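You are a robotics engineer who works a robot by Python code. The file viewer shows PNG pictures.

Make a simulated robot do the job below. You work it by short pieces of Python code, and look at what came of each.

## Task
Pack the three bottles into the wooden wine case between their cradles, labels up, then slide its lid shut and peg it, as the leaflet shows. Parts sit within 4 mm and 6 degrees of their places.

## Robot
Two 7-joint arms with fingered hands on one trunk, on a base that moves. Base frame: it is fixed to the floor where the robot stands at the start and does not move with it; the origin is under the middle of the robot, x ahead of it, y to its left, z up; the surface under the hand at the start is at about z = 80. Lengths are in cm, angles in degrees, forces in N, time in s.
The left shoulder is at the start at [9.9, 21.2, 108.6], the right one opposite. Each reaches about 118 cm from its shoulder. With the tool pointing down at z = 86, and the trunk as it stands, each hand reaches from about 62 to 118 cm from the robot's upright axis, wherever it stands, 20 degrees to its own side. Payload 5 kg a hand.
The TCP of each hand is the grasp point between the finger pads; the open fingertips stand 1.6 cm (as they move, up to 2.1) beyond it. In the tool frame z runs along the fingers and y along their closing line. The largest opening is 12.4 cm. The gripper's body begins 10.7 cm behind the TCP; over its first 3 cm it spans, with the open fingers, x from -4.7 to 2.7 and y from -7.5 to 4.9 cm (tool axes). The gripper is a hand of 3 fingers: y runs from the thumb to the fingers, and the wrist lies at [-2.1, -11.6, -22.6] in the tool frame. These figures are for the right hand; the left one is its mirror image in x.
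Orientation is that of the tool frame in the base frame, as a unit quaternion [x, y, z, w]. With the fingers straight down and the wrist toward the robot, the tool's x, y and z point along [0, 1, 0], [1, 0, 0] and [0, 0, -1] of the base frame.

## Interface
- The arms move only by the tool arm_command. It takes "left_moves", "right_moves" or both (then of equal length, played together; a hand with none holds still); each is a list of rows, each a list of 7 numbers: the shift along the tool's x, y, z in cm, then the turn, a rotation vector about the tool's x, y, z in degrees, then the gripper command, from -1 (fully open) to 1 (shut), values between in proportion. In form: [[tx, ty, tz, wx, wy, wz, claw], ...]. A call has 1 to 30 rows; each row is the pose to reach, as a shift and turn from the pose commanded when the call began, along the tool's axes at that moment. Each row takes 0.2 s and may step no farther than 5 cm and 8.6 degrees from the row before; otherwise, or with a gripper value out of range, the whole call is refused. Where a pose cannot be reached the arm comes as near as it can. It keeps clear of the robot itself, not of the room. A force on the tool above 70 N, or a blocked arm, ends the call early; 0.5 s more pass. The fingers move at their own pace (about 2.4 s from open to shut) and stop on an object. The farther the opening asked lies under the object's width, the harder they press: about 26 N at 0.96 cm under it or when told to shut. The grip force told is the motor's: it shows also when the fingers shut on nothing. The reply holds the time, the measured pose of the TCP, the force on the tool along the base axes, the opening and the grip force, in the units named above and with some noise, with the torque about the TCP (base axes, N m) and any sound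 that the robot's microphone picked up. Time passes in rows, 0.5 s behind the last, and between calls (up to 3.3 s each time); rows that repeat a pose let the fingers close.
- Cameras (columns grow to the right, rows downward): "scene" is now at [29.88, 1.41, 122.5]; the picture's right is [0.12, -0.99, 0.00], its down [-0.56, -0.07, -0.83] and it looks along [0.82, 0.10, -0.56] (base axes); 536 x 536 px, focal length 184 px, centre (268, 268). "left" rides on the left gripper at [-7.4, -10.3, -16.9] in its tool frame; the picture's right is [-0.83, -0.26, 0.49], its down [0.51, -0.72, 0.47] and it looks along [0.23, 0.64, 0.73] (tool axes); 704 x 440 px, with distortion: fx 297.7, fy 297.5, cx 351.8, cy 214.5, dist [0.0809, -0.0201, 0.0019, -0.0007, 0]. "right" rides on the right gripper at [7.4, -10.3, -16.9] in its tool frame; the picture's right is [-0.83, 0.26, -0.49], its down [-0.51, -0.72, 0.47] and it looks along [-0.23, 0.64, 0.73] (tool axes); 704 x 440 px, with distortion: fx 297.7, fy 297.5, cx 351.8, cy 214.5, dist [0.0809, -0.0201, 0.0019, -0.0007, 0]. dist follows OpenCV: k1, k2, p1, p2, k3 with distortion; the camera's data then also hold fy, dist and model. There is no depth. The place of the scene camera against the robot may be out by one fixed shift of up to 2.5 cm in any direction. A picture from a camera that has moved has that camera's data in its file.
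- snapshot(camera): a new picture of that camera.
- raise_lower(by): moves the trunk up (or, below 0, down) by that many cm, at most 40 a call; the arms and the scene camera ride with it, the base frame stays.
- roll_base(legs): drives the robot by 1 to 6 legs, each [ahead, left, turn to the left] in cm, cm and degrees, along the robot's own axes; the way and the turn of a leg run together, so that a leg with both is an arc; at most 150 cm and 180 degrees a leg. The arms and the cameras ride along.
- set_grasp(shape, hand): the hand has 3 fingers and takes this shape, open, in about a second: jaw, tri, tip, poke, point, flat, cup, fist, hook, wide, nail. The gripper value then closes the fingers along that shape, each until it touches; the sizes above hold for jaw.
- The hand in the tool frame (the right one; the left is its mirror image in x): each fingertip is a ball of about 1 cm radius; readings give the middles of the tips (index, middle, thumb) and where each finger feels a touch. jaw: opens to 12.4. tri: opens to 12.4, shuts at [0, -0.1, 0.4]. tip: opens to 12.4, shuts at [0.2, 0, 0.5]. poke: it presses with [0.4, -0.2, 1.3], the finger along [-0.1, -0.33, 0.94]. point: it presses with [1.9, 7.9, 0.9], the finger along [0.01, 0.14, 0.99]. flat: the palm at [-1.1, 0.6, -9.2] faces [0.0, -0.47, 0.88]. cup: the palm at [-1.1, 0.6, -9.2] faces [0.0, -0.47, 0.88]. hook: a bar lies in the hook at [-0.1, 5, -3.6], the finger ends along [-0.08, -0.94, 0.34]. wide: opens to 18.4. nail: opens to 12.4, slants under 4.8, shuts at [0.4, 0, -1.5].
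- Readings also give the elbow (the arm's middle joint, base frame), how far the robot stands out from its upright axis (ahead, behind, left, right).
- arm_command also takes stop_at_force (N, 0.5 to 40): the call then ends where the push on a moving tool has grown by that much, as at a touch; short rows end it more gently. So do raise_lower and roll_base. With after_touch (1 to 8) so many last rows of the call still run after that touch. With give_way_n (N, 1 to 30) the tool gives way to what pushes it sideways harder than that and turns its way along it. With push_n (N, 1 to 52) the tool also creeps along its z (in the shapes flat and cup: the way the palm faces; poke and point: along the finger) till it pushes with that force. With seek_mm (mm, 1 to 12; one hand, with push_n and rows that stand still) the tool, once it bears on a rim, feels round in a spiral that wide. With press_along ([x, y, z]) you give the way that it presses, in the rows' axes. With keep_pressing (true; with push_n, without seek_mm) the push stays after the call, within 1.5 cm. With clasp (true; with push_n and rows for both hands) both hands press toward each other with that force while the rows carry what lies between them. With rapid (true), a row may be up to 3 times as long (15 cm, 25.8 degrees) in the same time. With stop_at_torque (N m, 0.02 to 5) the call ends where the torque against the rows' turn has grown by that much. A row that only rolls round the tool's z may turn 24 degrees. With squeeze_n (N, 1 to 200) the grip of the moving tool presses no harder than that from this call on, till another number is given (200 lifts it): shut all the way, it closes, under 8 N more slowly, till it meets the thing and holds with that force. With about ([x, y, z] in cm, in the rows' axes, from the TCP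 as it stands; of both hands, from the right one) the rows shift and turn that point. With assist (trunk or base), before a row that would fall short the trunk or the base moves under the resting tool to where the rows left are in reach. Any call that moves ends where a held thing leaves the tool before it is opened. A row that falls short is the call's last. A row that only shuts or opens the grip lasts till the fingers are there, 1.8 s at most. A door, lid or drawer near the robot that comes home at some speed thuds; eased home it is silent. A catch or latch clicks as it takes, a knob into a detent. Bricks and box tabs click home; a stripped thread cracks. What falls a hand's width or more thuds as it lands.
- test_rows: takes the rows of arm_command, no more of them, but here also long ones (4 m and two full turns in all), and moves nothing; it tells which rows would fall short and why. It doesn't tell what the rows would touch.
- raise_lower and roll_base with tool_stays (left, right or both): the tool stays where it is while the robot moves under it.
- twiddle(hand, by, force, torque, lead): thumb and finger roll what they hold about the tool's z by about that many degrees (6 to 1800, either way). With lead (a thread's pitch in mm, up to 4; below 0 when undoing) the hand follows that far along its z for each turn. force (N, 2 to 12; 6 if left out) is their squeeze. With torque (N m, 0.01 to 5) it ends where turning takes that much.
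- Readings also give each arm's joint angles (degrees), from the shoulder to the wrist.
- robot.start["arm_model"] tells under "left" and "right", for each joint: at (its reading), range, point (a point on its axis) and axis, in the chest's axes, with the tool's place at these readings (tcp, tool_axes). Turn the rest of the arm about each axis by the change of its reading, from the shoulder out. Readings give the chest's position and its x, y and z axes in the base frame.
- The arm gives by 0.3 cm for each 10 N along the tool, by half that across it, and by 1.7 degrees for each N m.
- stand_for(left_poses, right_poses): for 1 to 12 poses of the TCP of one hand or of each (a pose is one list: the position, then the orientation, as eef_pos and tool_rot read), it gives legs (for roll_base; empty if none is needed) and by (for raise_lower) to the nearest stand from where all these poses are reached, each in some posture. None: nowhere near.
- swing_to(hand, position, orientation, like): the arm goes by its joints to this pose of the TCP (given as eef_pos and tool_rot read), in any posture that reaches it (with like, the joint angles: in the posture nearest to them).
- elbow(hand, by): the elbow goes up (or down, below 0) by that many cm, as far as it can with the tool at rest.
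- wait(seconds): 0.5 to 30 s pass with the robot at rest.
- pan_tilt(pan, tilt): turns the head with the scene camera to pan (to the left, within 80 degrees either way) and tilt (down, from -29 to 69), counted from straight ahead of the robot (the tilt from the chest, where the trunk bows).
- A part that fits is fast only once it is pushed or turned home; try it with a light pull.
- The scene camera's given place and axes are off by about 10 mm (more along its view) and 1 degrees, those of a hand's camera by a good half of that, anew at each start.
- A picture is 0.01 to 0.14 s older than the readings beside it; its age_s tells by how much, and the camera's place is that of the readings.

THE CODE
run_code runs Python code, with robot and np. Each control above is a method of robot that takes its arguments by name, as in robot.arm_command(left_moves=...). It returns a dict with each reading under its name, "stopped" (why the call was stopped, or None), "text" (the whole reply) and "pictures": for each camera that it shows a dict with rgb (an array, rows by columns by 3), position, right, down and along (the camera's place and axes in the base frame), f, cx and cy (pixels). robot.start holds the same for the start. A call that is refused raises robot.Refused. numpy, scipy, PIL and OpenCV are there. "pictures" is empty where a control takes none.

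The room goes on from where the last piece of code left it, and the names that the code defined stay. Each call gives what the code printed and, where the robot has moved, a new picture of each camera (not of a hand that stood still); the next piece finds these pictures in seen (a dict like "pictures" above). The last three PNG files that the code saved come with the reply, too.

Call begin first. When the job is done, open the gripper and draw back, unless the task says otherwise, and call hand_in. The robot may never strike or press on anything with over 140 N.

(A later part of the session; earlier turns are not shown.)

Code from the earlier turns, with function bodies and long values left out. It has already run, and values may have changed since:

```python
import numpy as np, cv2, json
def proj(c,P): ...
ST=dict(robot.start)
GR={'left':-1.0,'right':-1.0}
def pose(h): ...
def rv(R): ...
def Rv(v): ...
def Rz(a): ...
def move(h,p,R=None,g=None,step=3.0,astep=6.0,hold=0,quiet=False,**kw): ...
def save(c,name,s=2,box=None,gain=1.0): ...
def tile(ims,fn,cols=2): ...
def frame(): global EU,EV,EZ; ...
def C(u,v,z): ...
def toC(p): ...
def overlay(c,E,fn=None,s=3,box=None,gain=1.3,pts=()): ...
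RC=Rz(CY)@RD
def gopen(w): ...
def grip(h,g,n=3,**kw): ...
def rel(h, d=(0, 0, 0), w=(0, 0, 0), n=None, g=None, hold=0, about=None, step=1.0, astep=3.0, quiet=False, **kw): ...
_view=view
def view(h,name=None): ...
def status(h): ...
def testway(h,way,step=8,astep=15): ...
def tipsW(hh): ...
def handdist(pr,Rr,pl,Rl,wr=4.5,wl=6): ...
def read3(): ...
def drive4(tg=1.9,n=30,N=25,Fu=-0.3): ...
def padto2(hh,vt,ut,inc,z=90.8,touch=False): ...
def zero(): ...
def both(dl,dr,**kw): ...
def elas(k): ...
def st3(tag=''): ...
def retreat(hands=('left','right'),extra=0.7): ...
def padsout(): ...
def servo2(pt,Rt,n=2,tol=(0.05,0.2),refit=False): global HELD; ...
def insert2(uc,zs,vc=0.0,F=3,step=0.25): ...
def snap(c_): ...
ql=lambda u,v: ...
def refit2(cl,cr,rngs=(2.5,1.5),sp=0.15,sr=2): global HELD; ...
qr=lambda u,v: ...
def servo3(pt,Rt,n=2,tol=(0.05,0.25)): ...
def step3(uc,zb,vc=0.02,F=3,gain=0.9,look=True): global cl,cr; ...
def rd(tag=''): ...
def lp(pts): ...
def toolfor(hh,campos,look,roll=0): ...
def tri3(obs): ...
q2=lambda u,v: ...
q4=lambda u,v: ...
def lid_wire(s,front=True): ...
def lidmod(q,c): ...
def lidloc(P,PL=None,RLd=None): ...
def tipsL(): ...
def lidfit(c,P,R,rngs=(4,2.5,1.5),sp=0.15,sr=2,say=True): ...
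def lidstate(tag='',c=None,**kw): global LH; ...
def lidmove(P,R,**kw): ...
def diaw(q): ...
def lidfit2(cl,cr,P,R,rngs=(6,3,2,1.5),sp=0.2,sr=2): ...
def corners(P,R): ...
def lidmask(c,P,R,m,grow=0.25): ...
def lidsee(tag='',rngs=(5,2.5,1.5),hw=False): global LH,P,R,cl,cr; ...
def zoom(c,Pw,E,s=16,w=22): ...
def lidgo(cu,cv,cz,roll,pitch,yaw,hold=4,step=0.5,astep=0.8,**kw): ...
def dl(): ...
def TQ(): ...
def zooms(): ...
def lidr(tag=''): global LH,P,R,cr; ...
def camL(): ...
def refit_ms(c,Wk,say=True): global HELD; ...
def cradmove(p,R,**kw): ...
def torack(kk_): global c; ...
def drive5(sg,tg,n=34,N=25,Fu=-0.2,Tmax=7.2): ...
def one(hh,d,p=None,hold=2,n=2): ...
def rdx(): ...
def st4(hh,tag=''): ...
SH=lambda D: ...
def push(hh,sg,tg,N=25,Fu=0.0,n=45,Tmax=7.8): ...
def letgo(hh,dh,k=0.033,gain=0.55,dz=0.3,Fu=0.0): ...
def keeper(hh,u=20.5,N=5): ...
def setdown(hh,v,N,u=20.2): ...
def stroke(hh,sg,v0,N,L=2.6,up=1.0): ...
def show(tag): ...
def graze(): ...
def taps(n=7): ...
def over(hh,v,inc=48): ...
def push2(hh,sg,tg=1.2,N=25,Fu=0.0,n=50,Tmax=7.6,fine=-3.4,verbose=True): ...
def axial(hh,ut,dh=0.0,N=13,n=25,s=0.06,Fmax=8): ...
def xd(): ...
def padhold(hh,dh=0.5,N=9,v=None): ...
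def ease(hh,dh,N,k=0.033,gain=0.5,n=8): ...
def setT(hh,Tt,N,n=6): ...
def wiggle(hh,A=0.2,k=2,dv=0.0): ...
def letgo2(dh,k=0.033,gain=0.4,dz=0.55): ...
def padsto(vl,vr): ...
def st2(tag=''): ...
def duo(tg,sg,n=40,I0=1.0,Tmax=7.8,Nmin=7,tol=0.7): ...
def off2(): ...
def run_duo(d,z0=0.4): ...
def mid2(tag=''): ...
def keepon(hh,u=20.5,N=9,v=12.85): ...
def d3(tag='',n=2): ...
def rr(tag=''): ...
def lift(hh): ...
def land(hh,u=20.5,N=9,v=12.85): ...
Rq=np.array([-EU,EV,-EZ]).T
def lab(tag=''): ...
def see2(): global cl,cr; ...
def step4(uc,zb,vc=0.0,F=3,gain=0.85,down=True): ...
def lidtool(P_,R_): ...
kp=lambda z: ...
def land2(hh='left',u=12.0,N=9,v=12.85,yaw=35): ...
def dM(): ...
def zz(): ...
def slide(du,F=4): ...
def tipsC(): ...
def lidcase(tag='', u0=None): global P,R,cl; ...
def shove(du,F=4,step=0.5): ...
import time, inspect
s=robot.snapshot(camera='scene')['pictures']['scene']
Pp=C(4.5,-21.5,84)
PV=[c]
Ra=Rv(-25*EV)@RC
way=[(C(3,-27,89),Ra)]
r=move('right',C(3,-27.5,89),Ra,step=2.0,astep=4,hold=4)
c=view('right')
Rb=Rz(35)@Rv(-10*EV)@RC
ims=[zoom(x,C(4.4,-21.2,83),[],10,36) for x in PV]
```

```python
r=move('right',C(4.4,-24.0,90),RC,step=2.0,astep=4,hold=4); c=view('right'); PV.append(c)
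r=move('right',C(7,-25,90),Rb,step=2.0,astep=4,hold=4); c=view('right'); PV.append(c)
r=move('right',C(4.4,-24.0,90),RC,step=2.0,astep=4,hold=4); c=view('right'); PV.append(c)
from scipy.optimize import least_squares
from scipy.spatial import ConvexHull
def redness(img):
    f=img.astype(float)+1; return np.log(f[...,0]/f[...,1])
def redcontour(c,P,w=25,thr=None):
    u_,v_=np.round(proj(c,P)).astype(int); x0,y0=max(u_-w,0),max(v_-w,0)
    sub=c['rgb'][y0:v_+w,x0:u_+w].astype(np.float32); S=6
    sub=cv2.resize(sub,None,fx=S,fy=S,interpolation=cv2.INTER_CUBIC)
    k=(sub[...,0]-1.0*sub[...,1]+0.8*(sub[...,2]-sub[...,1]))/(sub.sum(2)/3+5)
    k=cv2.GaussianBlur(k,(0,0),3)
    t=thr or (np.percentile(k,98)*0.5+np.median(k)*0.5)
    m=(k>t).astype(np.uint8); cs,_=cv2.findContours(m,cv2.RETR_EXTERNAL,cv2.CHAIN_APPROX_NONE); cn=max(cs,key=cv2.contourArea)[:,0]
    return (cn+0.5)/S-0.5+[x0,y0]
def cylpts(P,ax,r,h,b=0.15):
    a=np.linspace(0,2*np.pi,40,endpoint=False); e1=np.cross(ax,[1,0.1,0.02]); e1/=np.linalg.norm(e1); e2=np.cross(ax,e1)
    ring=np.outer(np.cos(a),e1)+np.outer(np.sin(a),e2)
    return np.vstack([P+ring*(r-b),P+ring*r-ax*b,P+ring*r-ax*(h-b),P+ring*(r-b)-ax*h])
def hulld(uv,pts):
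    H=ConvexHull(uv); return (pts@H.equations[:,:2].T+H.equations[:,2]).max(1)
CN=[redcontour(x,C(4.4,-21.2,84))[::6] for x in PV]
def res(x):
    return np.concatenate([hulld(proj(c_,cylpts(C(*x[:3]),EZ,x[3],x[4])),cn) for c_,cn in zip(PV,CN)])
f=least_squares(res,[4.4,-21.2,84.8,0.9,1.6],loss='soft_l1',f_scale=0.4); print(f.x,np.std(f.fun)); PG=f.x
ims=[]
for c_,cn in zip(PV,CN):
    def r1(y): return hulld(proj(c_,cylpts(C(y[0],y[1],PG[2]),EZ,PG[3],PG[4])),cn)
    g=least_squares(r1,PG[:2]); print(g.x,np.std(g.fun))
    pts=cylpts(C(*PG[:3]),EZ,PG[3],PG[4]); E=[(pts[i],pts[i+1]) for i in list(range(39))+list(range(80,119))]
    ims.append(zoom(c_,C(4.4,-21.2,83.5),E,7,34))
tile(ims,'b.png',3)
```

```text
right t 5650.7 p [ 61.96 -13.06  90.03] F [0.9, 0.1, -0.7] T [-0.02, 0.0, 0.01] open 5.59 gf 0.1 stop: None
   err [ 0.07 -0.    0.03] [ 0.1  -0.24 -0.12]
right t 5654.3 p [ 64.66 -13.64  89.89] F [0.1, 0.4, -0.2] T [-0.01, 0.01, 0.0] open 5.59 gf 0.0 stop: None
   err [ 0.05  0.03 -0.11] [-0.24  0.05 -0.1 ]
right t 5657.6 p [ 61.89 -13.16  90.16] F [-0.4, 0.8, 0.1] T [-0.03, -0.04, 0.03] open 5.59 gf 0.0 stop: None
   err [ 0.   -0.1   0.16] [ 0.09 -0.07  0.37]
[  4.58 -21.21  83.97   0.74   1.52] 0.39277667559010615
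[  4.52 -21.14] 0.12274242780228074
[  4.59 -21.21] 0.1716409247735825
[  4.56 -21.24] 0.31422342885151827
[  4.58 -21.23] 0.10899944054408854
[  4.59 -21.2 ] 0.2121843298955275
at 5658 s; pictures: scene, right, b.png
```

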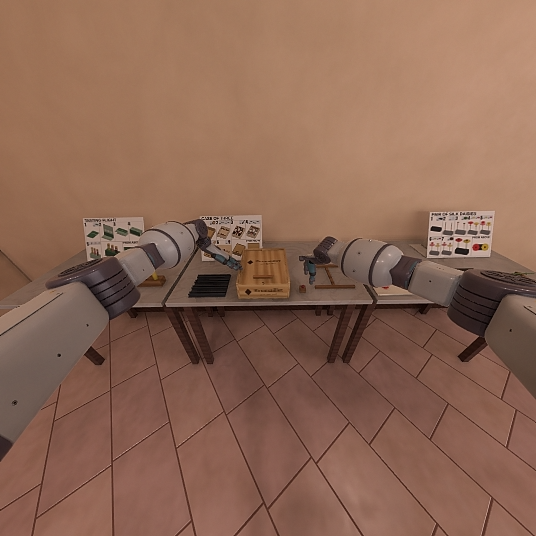

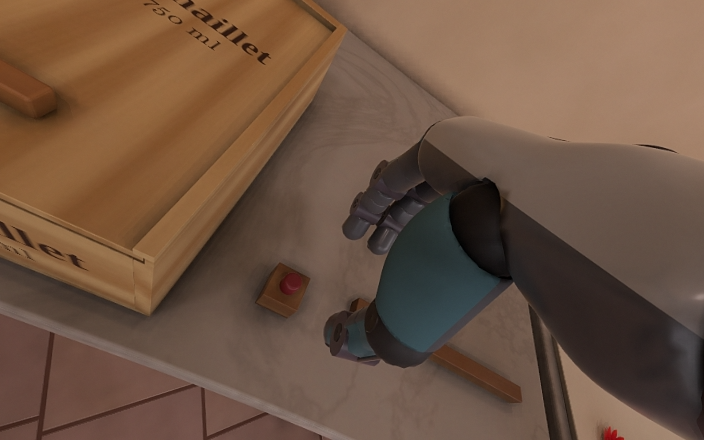

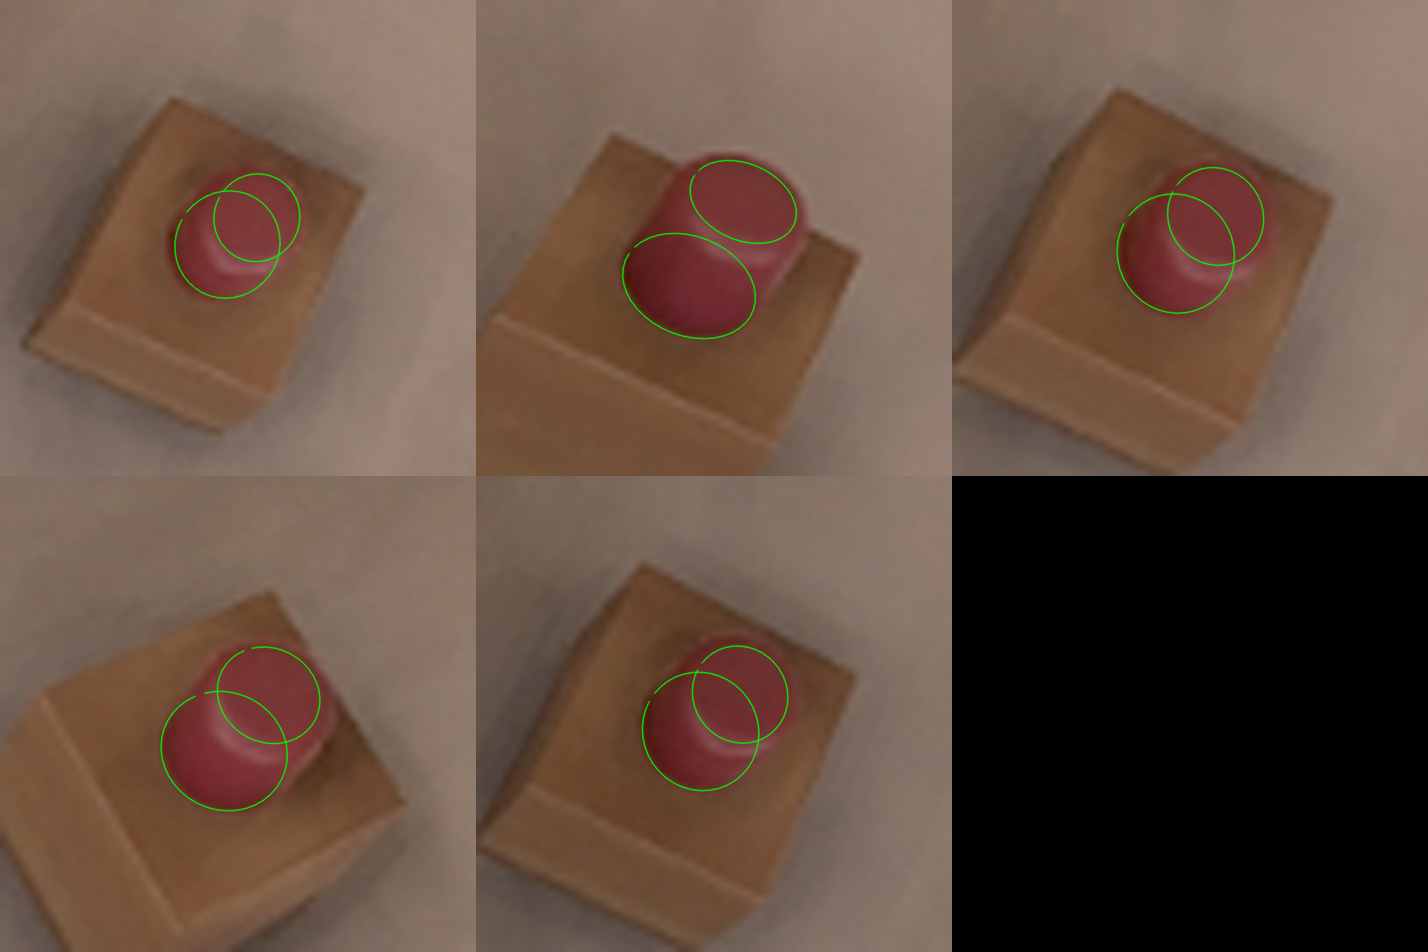

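```python
for w in (0.9,1.6,2.6):
    r=grip('right',gopen(w),8,squeeze_n=10); print(w,ST['right_opening'],ST['right_fingertips'],ST['right_grip_force'])
r=move('right',C(PG[0]-0.22,PG[1]-0.05,86.6),RC,step=1.0,hold=4); print(tipsC())
c=view('right')
def fitknob(c,P0,show=None):
    cn=redcontour(c,P0,w=22)[::4]
    return cn
pts=cylpts(C(*PG[:3]),EZ,PG[3],PG[4]); E=[(pts[i],pts[i+1]) for i in list(range(39))+list(range(80,119))]
overlay(c,E,'a.png',6,(250,190,450,350),1.3,pts=[C(*t) for t in tipsW('right')])
```

```text
0.9 0.81 [[1.22, 1.37, 0.5], [-1.27, 1.35, 0.51], [0.0, -1.64, 0.47]] 0.1
1.6 1.42 [[1.09, 1.75, 0.49], [-1.19, 1.75, 0.47], [-0.04, -1.98, 0.43]] 0.1
2.6 2.36 [[1.24, 2.36, 0.45], [-1.18, 2.32, 0.45], [-0.02, -2.41, 0.32]] 0.2
right t 5666.6 p [ 61.43 -10.24  86.46] F [0.7, 0.6, 0.6] T [-0.02, -0.02, 0.03] open 2.36 gf 0.1 stop: None
   err [-0.02  0.11 -0.14] [ 0.17 -0.15 -0.12]
[[6.72, -19.91, 86.02], [6.68, -22.33, 86.01], [1.95, -21.16, 86.13]]
at 5667 s; pictures: scene, right, a.png
```

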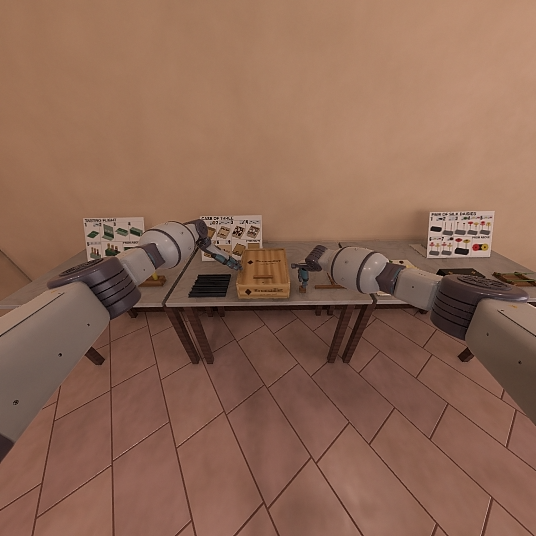

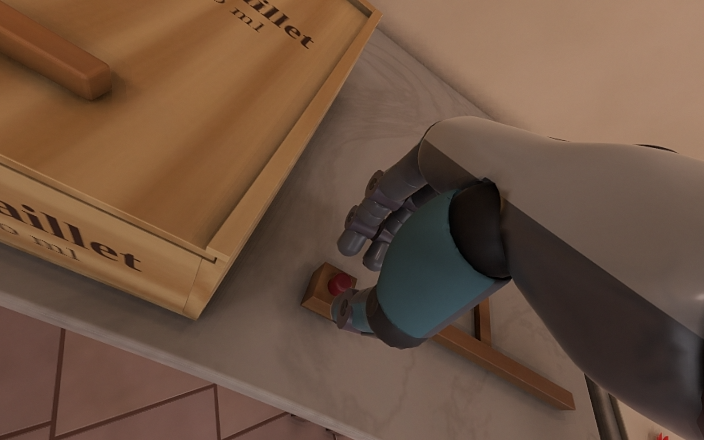

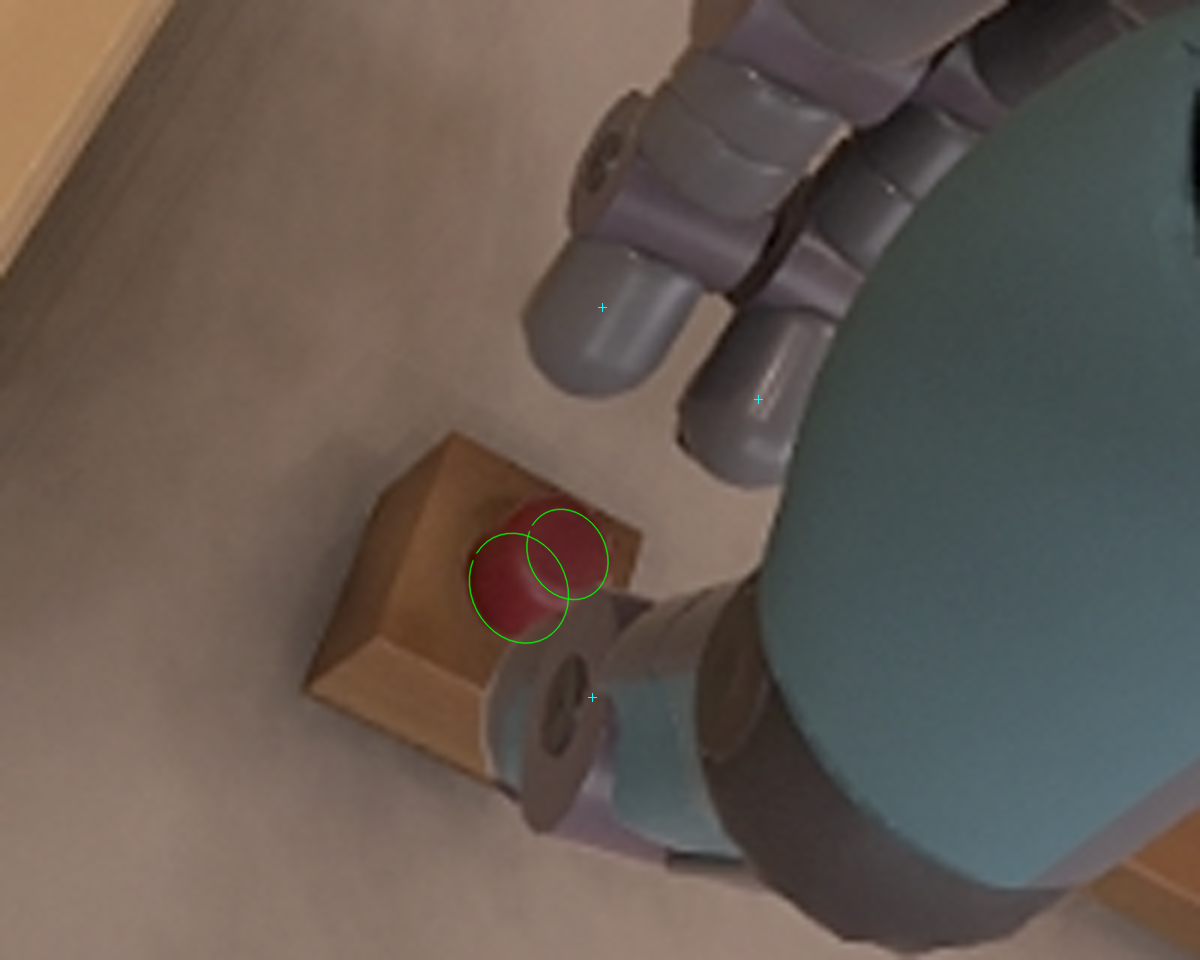

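```python
Pg=C(PG[0]-0.12,PG[1]+0.02,84.03)
r=move('right',Pg+1.0*EZ,RC,step=0.6,hold=3,stop_at_force=4)
r=move('right',Pg,RC,step=0.3,hold=4,stop_at_force=4); print(tipsC(),r['stopped'])
ps=[]
for i in range(3):
    r=grip('right',GR['right'],2); ps.append(toC(pose('right')[0]))
print(np.round(ps,2),toC(Pg))
c=view('right')
overlay(c,E,'a.png',6,(250,190,450,350),1.3,pts=[C(*t) for t in tipsW('right')])
```

```text
right t 5668.1 p [ 61.57 -10.27  85.06] F [0.4, -0.5, 0.7] T [-0.01, -0.02, 0.03] open 2.36 gf 0.1 stop: None
   err [ 0.04 -0.    0.03] [-0.42  0.21 -0.04]
right t 5670.2 p [ 61.38 -10.34  84.17] F [1.6, 1.1, 3.1] T [-0.04, -0.08, 0.03] open 2.52 gf 0.1 stop: None
   err [-0.15 -0.07  0.14] [ 0.09 -0.07 -0.04]
[[6.65, -20.0, 83.73], [6.48, -22.55, 83.57], [1.88, -21.26, 83.85]] None
[[  4.29 -21.24  84.16]
 [  4.27 -21.29  84.22]
 [  4.29 -21.28  84.16]] [  4.46 -21.19  84.03]
at 5672 s; pictures: scene, right, a.png
```

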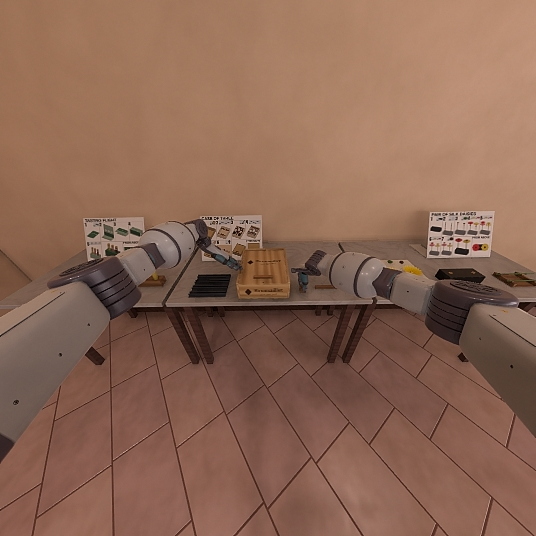

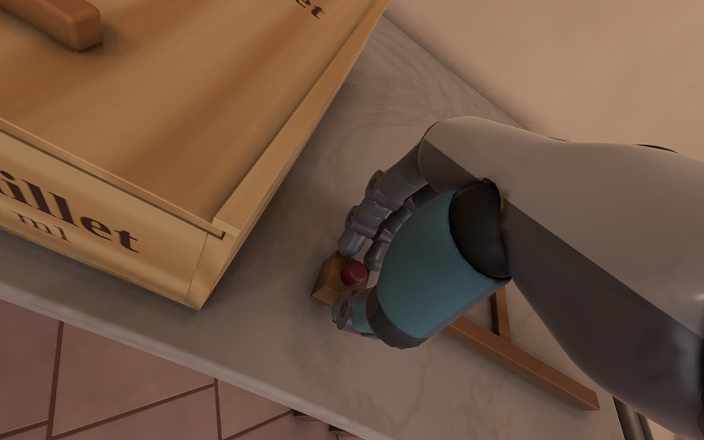

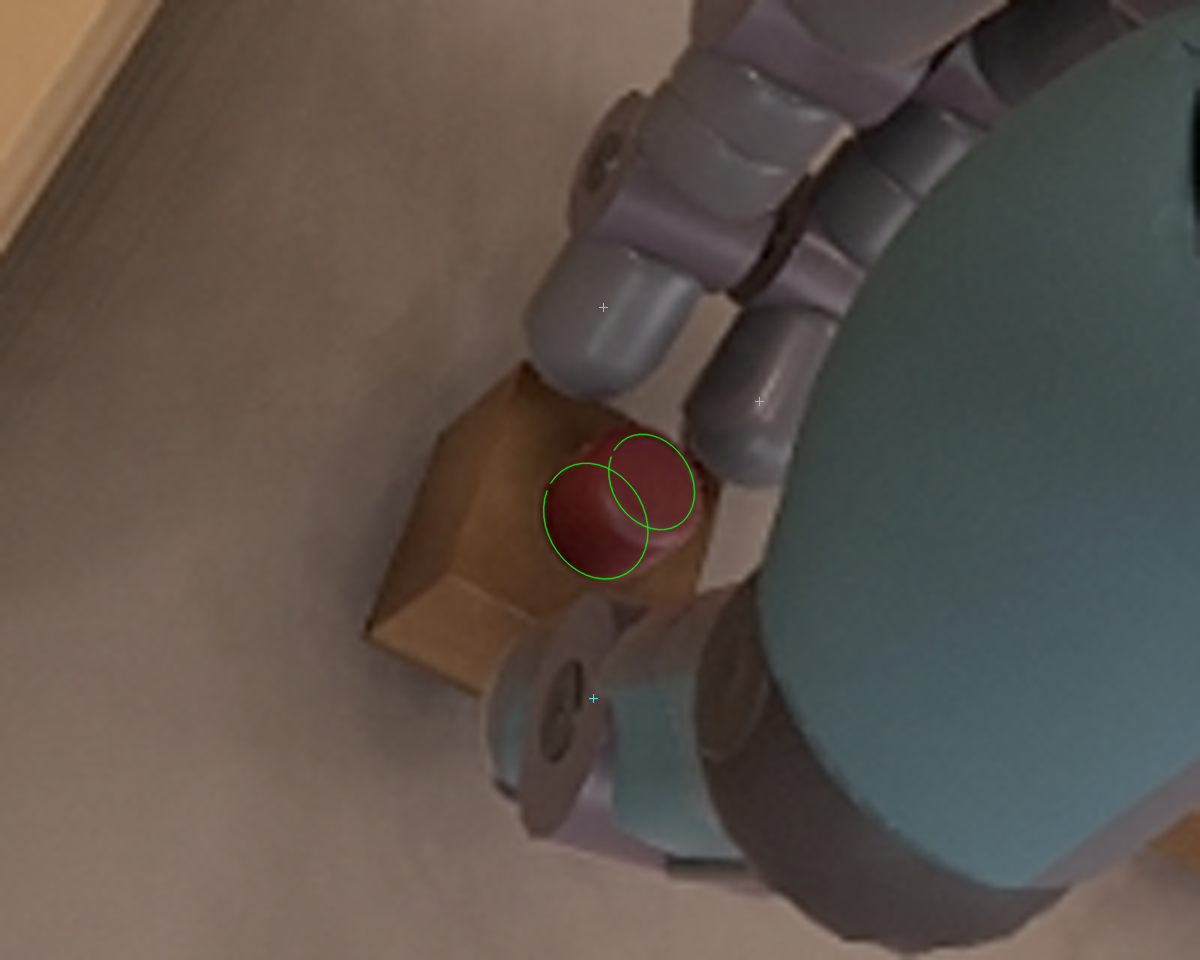

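```python
r=grip('right',GR['right'],5); print(r['text'])
```

```text
time_s: 5673.7
left_eef_pos: [53.98, 33.22, 93.14]
left_tool_rot: [0.919, 0.365, -0.051, -0.136]
left_force: [0.3, -0.3, 8.4]
left_mean force: [0.13, -0.22, 8.27]
left_still pressing with: 9
left_ft_torque: [-0.7, -0.86, 0.01]
left_opening: 0.0
left_grip_force: 0.0
left_shape: flat
left_fingertips: [[-1.59, 11.95, -3.01], [1.47, 13.1, -2.55], [-5.07, 6.87, -5.77]]
left_touch: [-, [1.54, 13.27, -1.8], -]
left_joint angles: [88.8, 21.4, -75.8, 32.6, 90.4, -68.9, -48.9]
left_elbow: [8.75, 35.64, 124.36]
right_eef_pos: [61.35, -10.3, 84.16]
right_tool_rot: [0.655, 0.756, 0.001, 0.001]
right_force: [0.8, -0.3, 4.1]
right_mean force: [0.1, -0.16, 2.92]
right_ft_torque: [-0.05, -0.11, -0.02]
right_opening: 2.47
right_grip_force: 0.1
right_shape: tri
right_fingertips: [[1.24, 2.36, 0.45], [-1.17, 2.17, 0.53], [-0.02, -2.41, 0.32]]
right_touch: [-, [-1.42, 1.92, 1.63], -]
right_joint angles: [81.9, 28.2, -86.8, 60.4, 48.8, -46.1, 48.5]
right_elbow: [16.47, -40.07, 119.18]
right joints allow a turn about the tool's z of: [80.0, -60.0]
trunk travel left (down, up): [-53.3, 3.0]
robot x, y, heading: [-32.67, -6.95, 8.9]
stands out: [102.1, 26.0, 44.3, 48.8]
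chest position: [-32.06, -6.55, 135.59]
chest axes: [[0.961, 0.1491, -0.233], [-0.1533, 0.9882, 0.0002], [0.2303, 0.0356, 0.9725]]
head pan, tilt: [0.0, 36.0]
stops so far: 1, the hardest at 86 N
at 5674 s; pictures: scene
```

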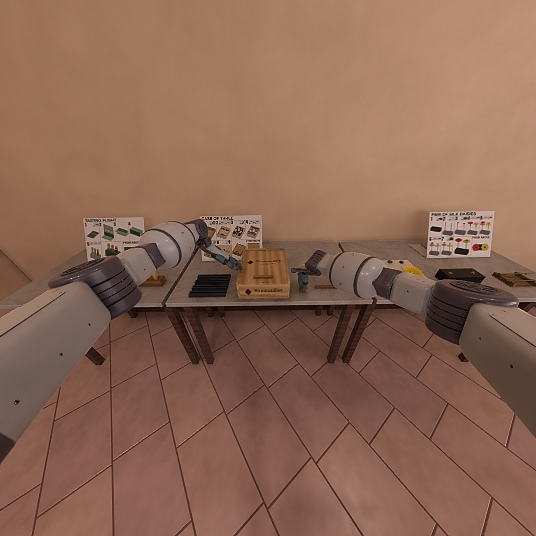

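```python
rel('right',0.5*EZ,hold=3)
Pg=C(PG[0]-0.12,PG[1]+0.02,84.25)
def settle(h,P,R,n=3,tol=0.05):
    for i in range(n):
        ps=[]
        for k in range(2):
            r=grip(h,GR[h],1); ps.append(pose(h)[0])
        e=P-np.mean(ps,0); w=rv(R@pose(h)[1].T)
        print(' e',np.round([e@EU,e@EV,e[2]],2),'w',np.round(w,2),'F',ST[h+'_mean force'] if h+'_mean force' in ST else ST[h+'_force'])
        if np.linalg.norm(e)<tol*1.5: break
        r=rel(h,e,(0,0,0),hold=3,quiet=True)
    return r
r=move('right',Pg+0.3*EZ,RC,step=0.3,hold=3)
r=settle('right',Pg,RC,4)
print(tipsC(),[l for l in r['text'].split('\n') if 'right_touch' in l])
```

```text
right t 5674.6 p [ 61.48 -10.33  84.57] F [-0.1, 0.1, 0.2] T [0.03, 0.0, 0.04] open 2.5 gf 0.2 stop: None
right t 5675.6 p [ 61.53 -10.32  84.54] F [1.0, 1.1, 0.2] T [0.02, 0.0, 0.01] open 2.5 gf 0.0 stop: None
   err [-0.   -0.05 -0.01] [ 0.07  0.09 -0.2 ]
 e [ 0.07  0.03 -0.19] w [-0.15 -0.17  0.2 ] F [-0.44, -0.38, -0.02]
 e [ 0.11 -0.04 -0.07] w [ 0.01 -0.16  0.2 ] F [-0.73, -0.08, -0.05]
 e [-0.12  0.01 -0.16] w [-0.15 -0.17  0.2 ] F [0.19, 0.07, -0.2]
 e [-0.03  0.08  0.12] w [-0.15 -0.17  0.2 ] F [-0.17, 0.41, -0.11]
[[6.77, -19.96, 83.74], [6.7, -22.44, 83.72], [2.0, -21.21, 83.88]] []
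at 5682 s; pictures: scene
```

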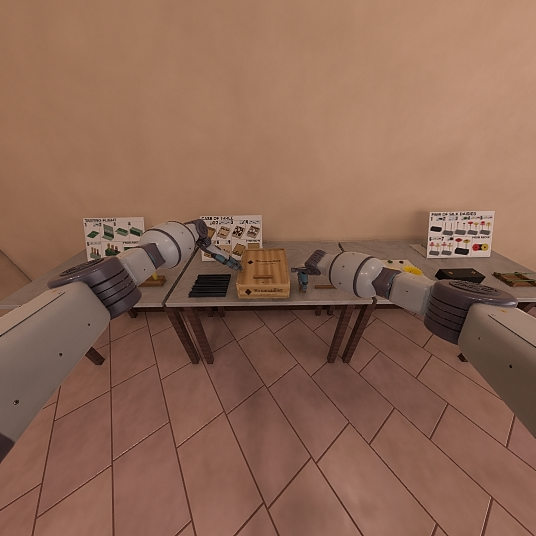

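```python
RP=Rv(-4*EV)@RC
Pg=C(PG[0]-0.14,PG[1]+0.02,84.12)
r=move('right',Pg,RP,step=0.3,astep=1.5,hold=4); print(tipsC())
def touch(r,h='right'): return [l for l in r['text'].split('\n') if l.startswith(h+'_touch')]
r=grip('right',GR['right'],3); print(toC(pose('right')[0]),touch(r),ST['right_mean force'])
r=grip('right',gopen(1.5),6,squeeze_n=6); print(ST['right_opening'],ST['right_fingertips'],ST['right_grip_force'],touch(r),ST['right_mean force'],toC(pose('right')[0]))
```

```text
right t 5685.0 p [ 61.42 -10.2   84.12] F [-0.7, -1.0, -0.1] T [-0.02, 0.02, -0.01] open 2.51 gf 0.1 stop: None
   err [-0.09  0.07  0.  ] [ 0.11 -0.14  0.3 ]
[[6.73, -19.85, 83.84], [6.69, -22.33, 83.83], [1.97, -21.14, 83.63]]
[  4.54 -21.16  84.19] [] [-0.15, 0.27, -0.08]
1.5 [[1.26, 1.69, 0.53], [-1.18, 1.68, 0.47], [0.03, -1.86, 0.41]] 0.0 [] [-0.26, -0.09, -0.08] [  4.53 -21.13  84.17]
at 5688 s; pictures: scene, right
```

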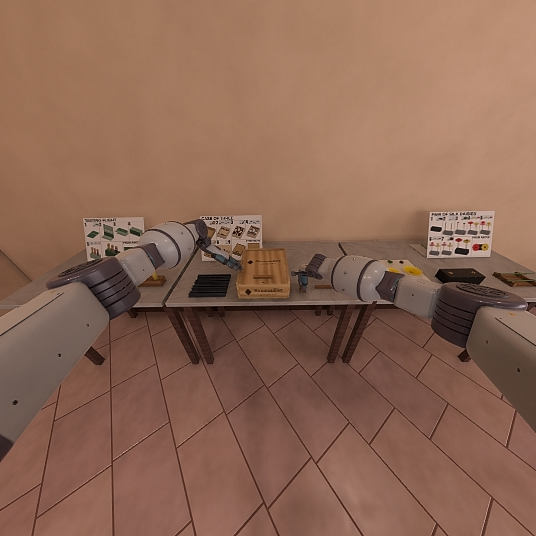

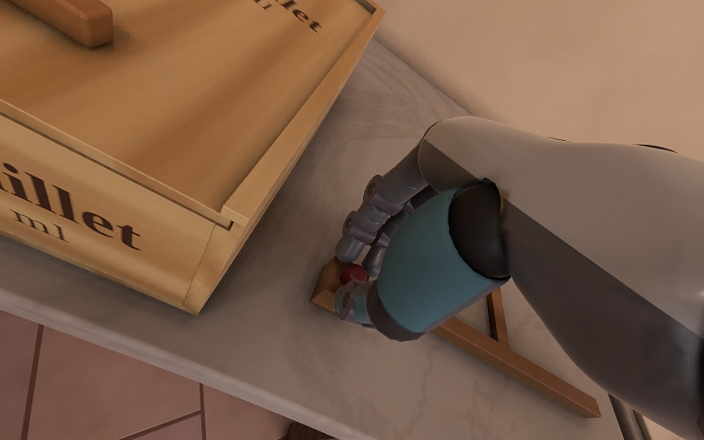

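```python
r=rel('right',-0.17*EZ-0.07*EU-0.04*EV,hold=4); print(toC(pose('right')[0]),touch(r),ST['right_mean force'])
r=grip('right',1.0,12,squeeze_n=6); print(r['stopped'],ST['right_opening'],ST['right_fingertips'],ST['right_grip_force'],touch(r),ST['right_mean force'],toC(pose('right')[0]))
r=grip('right',1.0,4); print(r['stopped'],ST['right_opening'],ST['right_fingertips'],ST['right_grip_force'],touch(r),ST['right_mean force'],toC(pose('right')[0]))
c=view('right')
overlay(c,E,'a.png',6,(250,190,450,350),1.3,pts=[C(*t) for t in tipsW('right')])
```

```text
right t 5689.2 p [ 61.55 -10.26  84.1 ] F [0.5, -0.2, 2.8] T [0.04, -0.07, -0.01] open 1.5 gf 0.0 stop: None
[  4.47 -21.18  84.1 ] ['right_touch: [[1.61, 1.65, 1.55], [-1.62, 1.4, 1.62], -]'] [0.62, 0.33, 1.93]
None 0.38 [[1.35, 1.21, 0.46], [-1.33, 1.18, 0.38], [0.02, -1.19, 0.44]] 6.4 ['right_touch: [[0.73, 1.12, 1.01], [-0.61, 0.79, 0.53], [0.02, -0.52, 0.61]]'] [0.86, 0.21, 3.27] [  4.38 -21.16  84.1 ]
None 0.38 [[1.35, 1.21, 0.46], [-1.33, 1.18, 0.38], [0.02, -1.19, 0.44]] 5.9 ['right_touch: [[0.81, 1.06, 1.02], [-0.6, 0.92, 0.51], [0.02, -0.54, 0.6]]'] [0.62, 0.09, 3.11] [  4.38 -21.16  84.1 ]
at 5693 s; pictures: scene, right, a.png
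```

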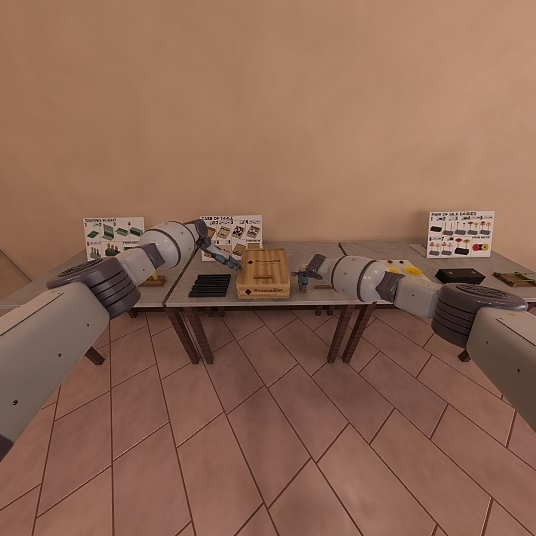

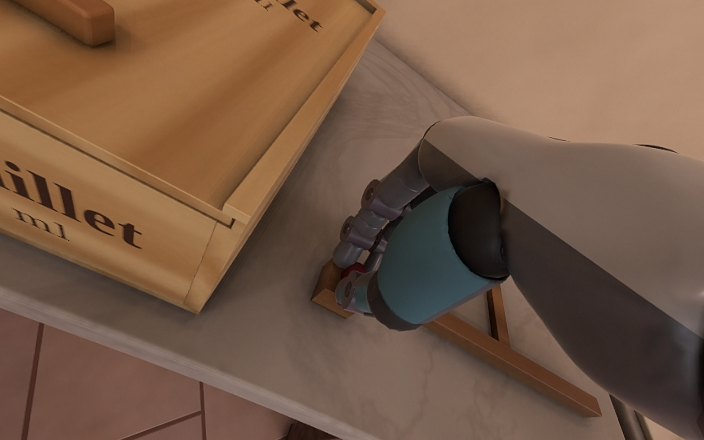

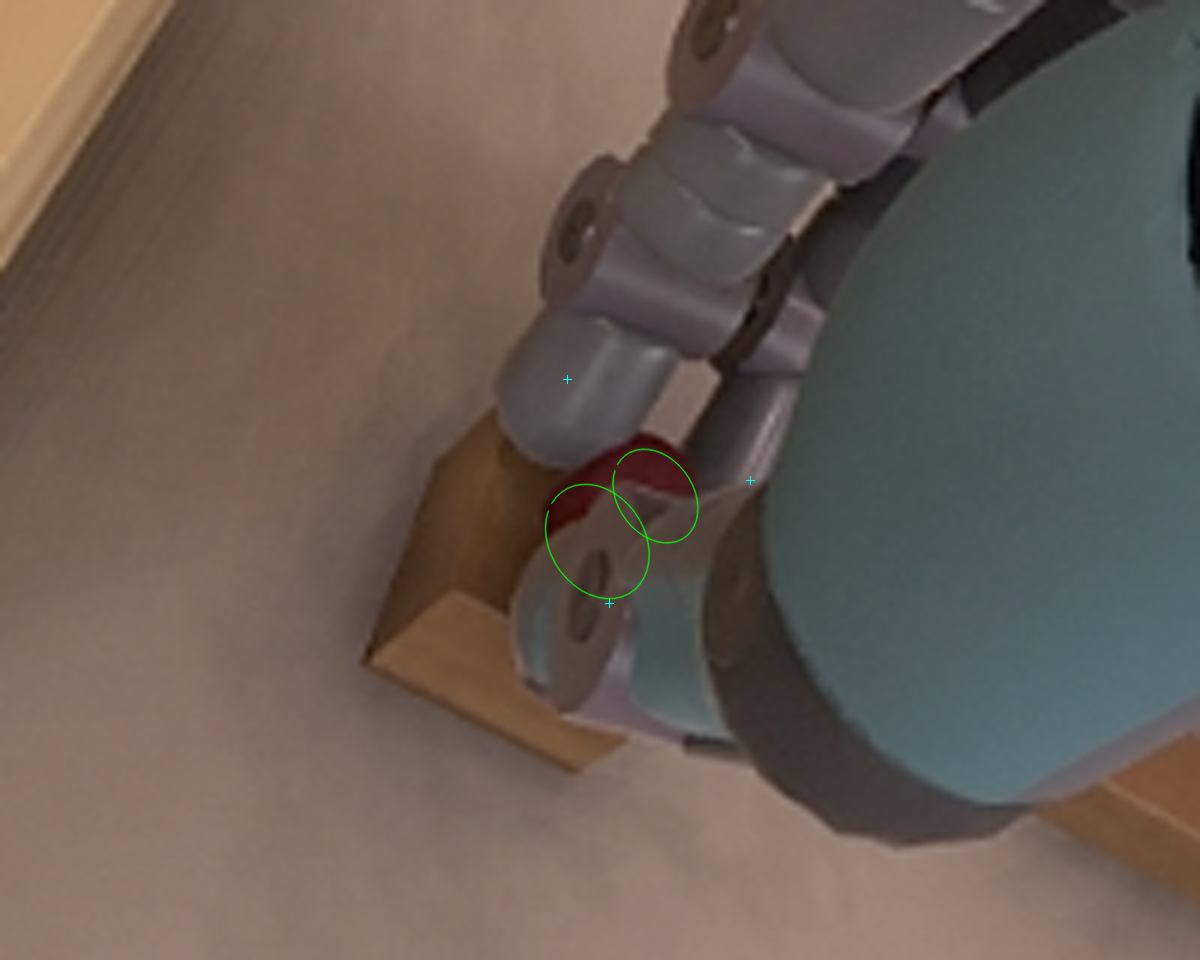

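```python
def rep(r): print(r['stopped'],'open',ST['right_opening'],'gf',ST['right_grip_force'],touch(r),'F',ST.get('right_mean force'),'TCP',np.round(toC(pose('right')[0]),2))
r=rel('right',0.4*EZ,step=0.15,hold=4,quiet=True); rep(r)
r=grip('right',1.0,4,squeeze_n=9); rep(r)
r=rel('right',1.0*EZ,step=0.2,hold=4,quiet=True,stop_at_force=6); rep(r)
c=view('right')
overlay(c,E,'a.png',6,(250,190,450,350),1.3,pts=[C(*t) for t in tipsW('right')])
```

```text
None open 0.48 gf 5.7 ['right_touch: [[0.6, 0.65, 0.49], [-0.73, 0.64, 0.53], [0.0, -0.37, 0.37]]'] F [-0.39, -0.2, -0.04] TCP [  4.33 -21.05  84.41]
None open 0.55 gf 9.8 ['right_touch: [[0.57, 0.7, 0.47], [-0.69, 0.71, 0.47], [0.0, -0.41, 0.43]]'] F [0.15, -0.01, 0.11] TCP [  4.34 -21.05  84.42]
None open 0.55 gf 8.6 ['right_touch: [[0.65, 0.67, 0.5], [-0.77, 0.76, 0.41], [0.06, -0.37, 0.31]]'] F [-0.05, -0.25, 0.0] TCP [  4.36 -21.15  85.29]
at 5698 s; pictures: scene, right, a.png
```

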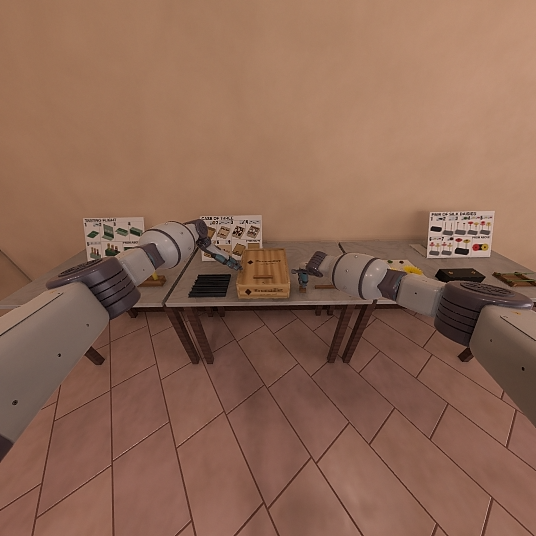

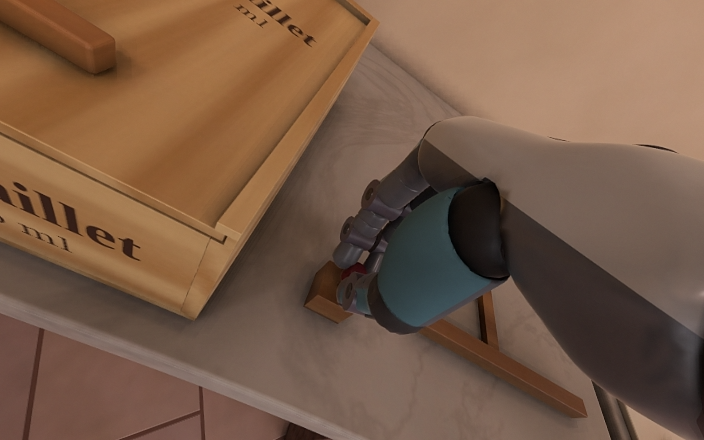

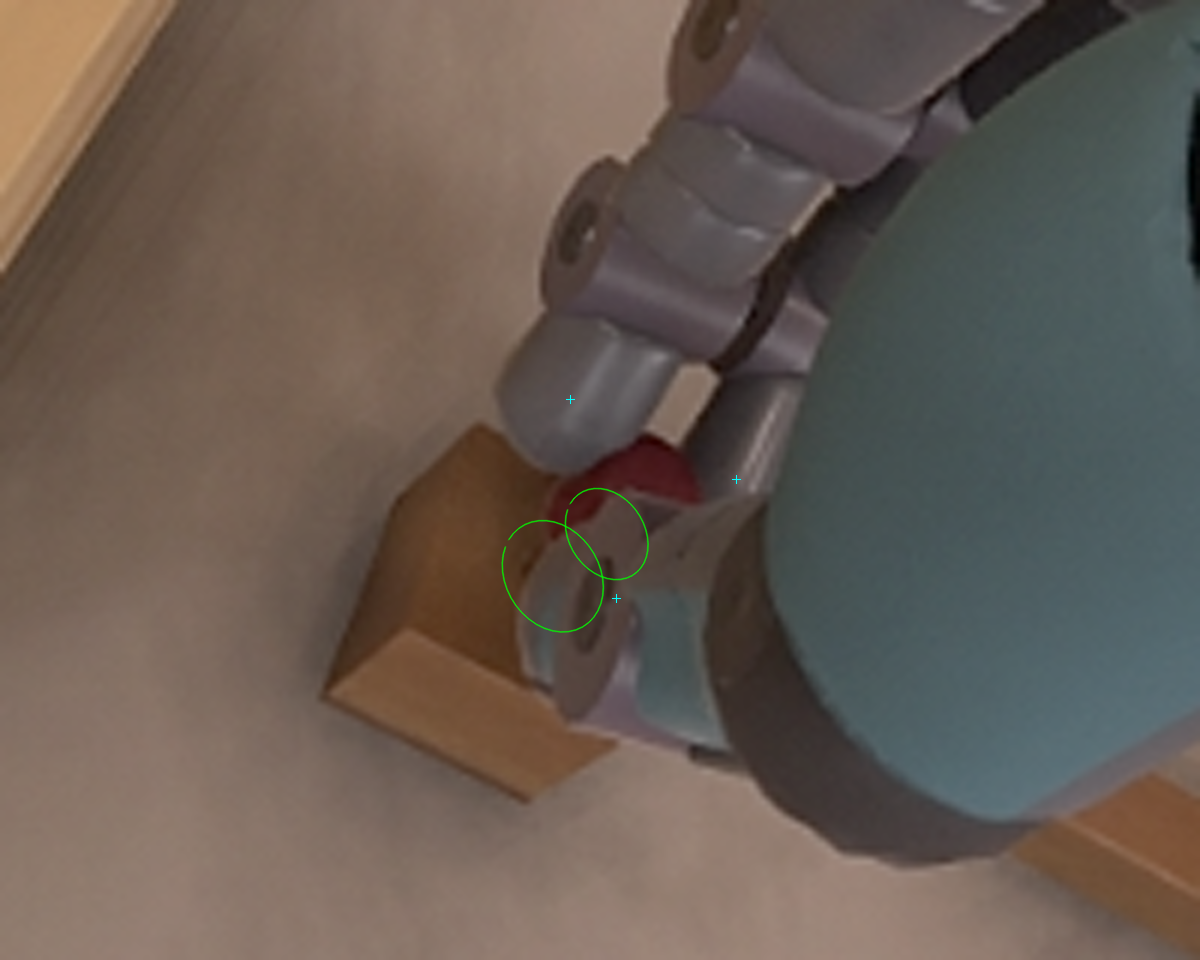

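```python
r=rel('right',2.0*EZ,step=0.3,hold=3,quiet=True,stop_at_force=6); rep(r)
r=rel('right',3.0*EZ,step=0.6,hold=4,quiet=True); rep(r)
c=view('right'); PH=[c]
overlay(c,[],'a.png',8,(280,220,420,340),1.4)
print(ST['right_fingertips'])
```

```text
None open 0.55 gf 9.1 ['right_touch: [[0.57, 0.69, 0.46], [-0.73, 0.77, 0.38], [-0.01, -0.42, 0.38]]'] F [0.13, -0.11, -0.22] TCP [  4.43 -21.26  87.41]
None open 0.54 gf 8.7 ['right_touch: [[0.68, 0.81, 0.43], [-0.63, 0.65, 0.64], [0.02, -0.41, 0.37]]'] F [0.03, -0.17, 0.14] TCP [  4.32 -21.27  90.28]
[[1.2, 1.08, 0.43], [-1.16, 1.09, 0.37], [-0.08, -1.31, 0.29]]
at 5702 s; pictures: scene, right, a.png
```

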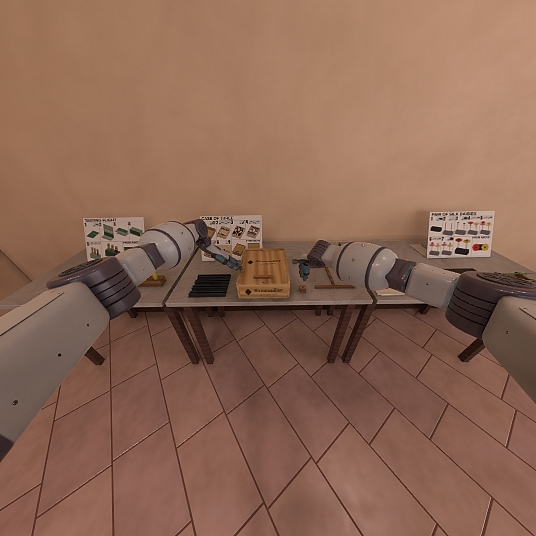

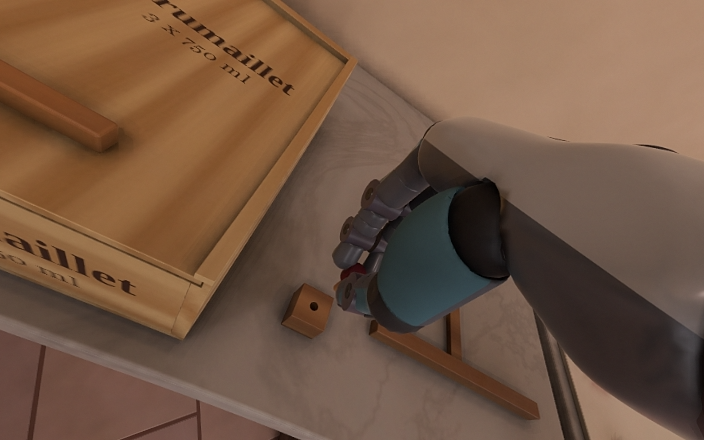

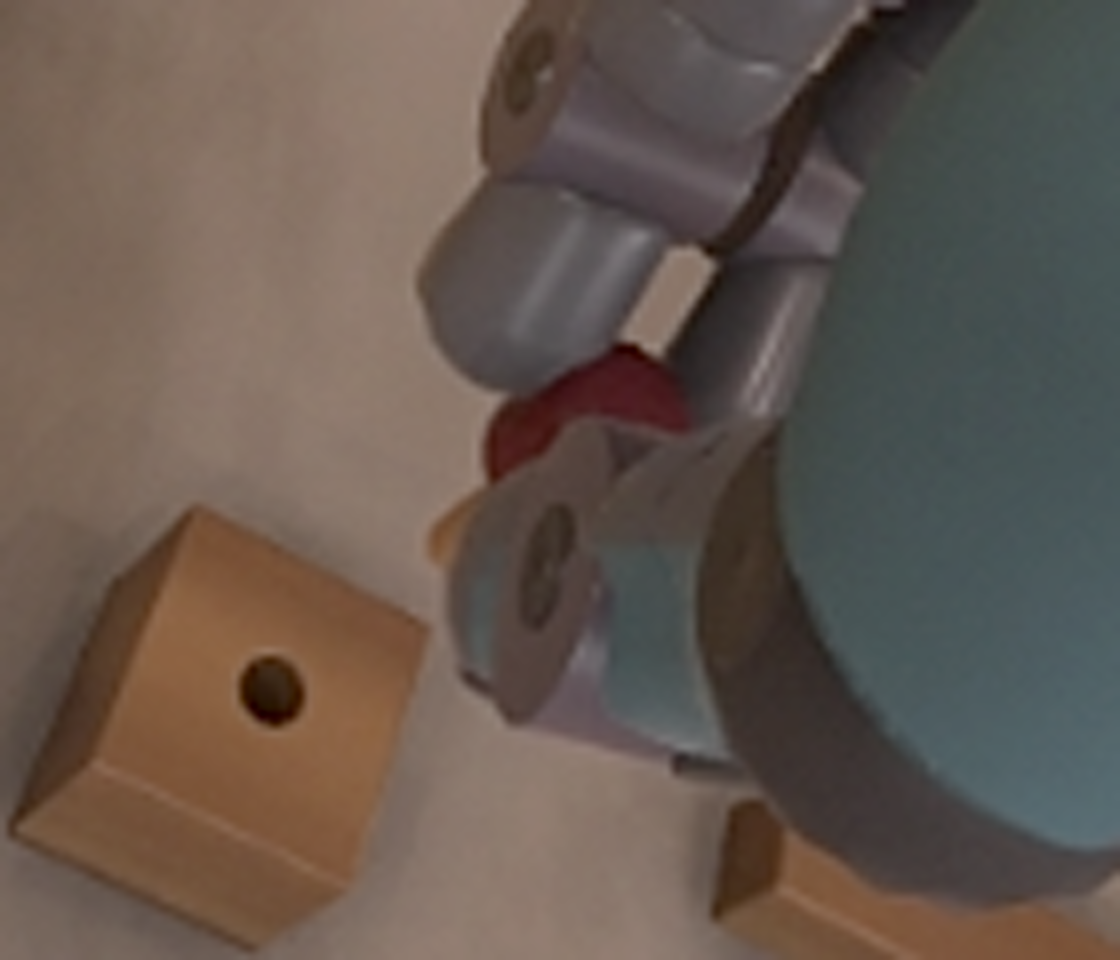

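```python
cl=view('left'); print('left cam',toC(cl['position']))
for P in [(0,0,90.3),(0,0,92),(0,0,94),(3,2,94),(6,3,95),(8,2,95),(8,0,95),(6,-3,95)]:
    print(P,np.round(proj(cl,C(*P))),handdist(C(P[0],P[1],P[2]+1.5),RP,*pose('left')))
save(cl,'a.png',2,None,1.2)
```

```text
left cam [ -5.53  22.93 111.51]
(0, 0, 90.3) [438.   3.] (np.float64(11.1), 18, 18)
(0, 0, 92) [434. -17.] (np.float64(10.8), 18, 18)
(0, 0, 94) [430. -43.] (np.float64(10.6), 18, 18)
(3, 2, 94) [386.  -7.] (np.float64(7.8), 18, 18)
(6, 3, 95) [343.   4.] (np.float64(6.4), 18, 18)
(8, 2, 95) [322.  -1.] (np.float64(7.6), 18, 18)
(8, 0, 95) [326. -23.] (np.float64(9.5), 18, 18)
(6, -3, 95) [354. -64.] (np.float64(12.4), 18, 18)
at 5702 s; pictures: a.png
```

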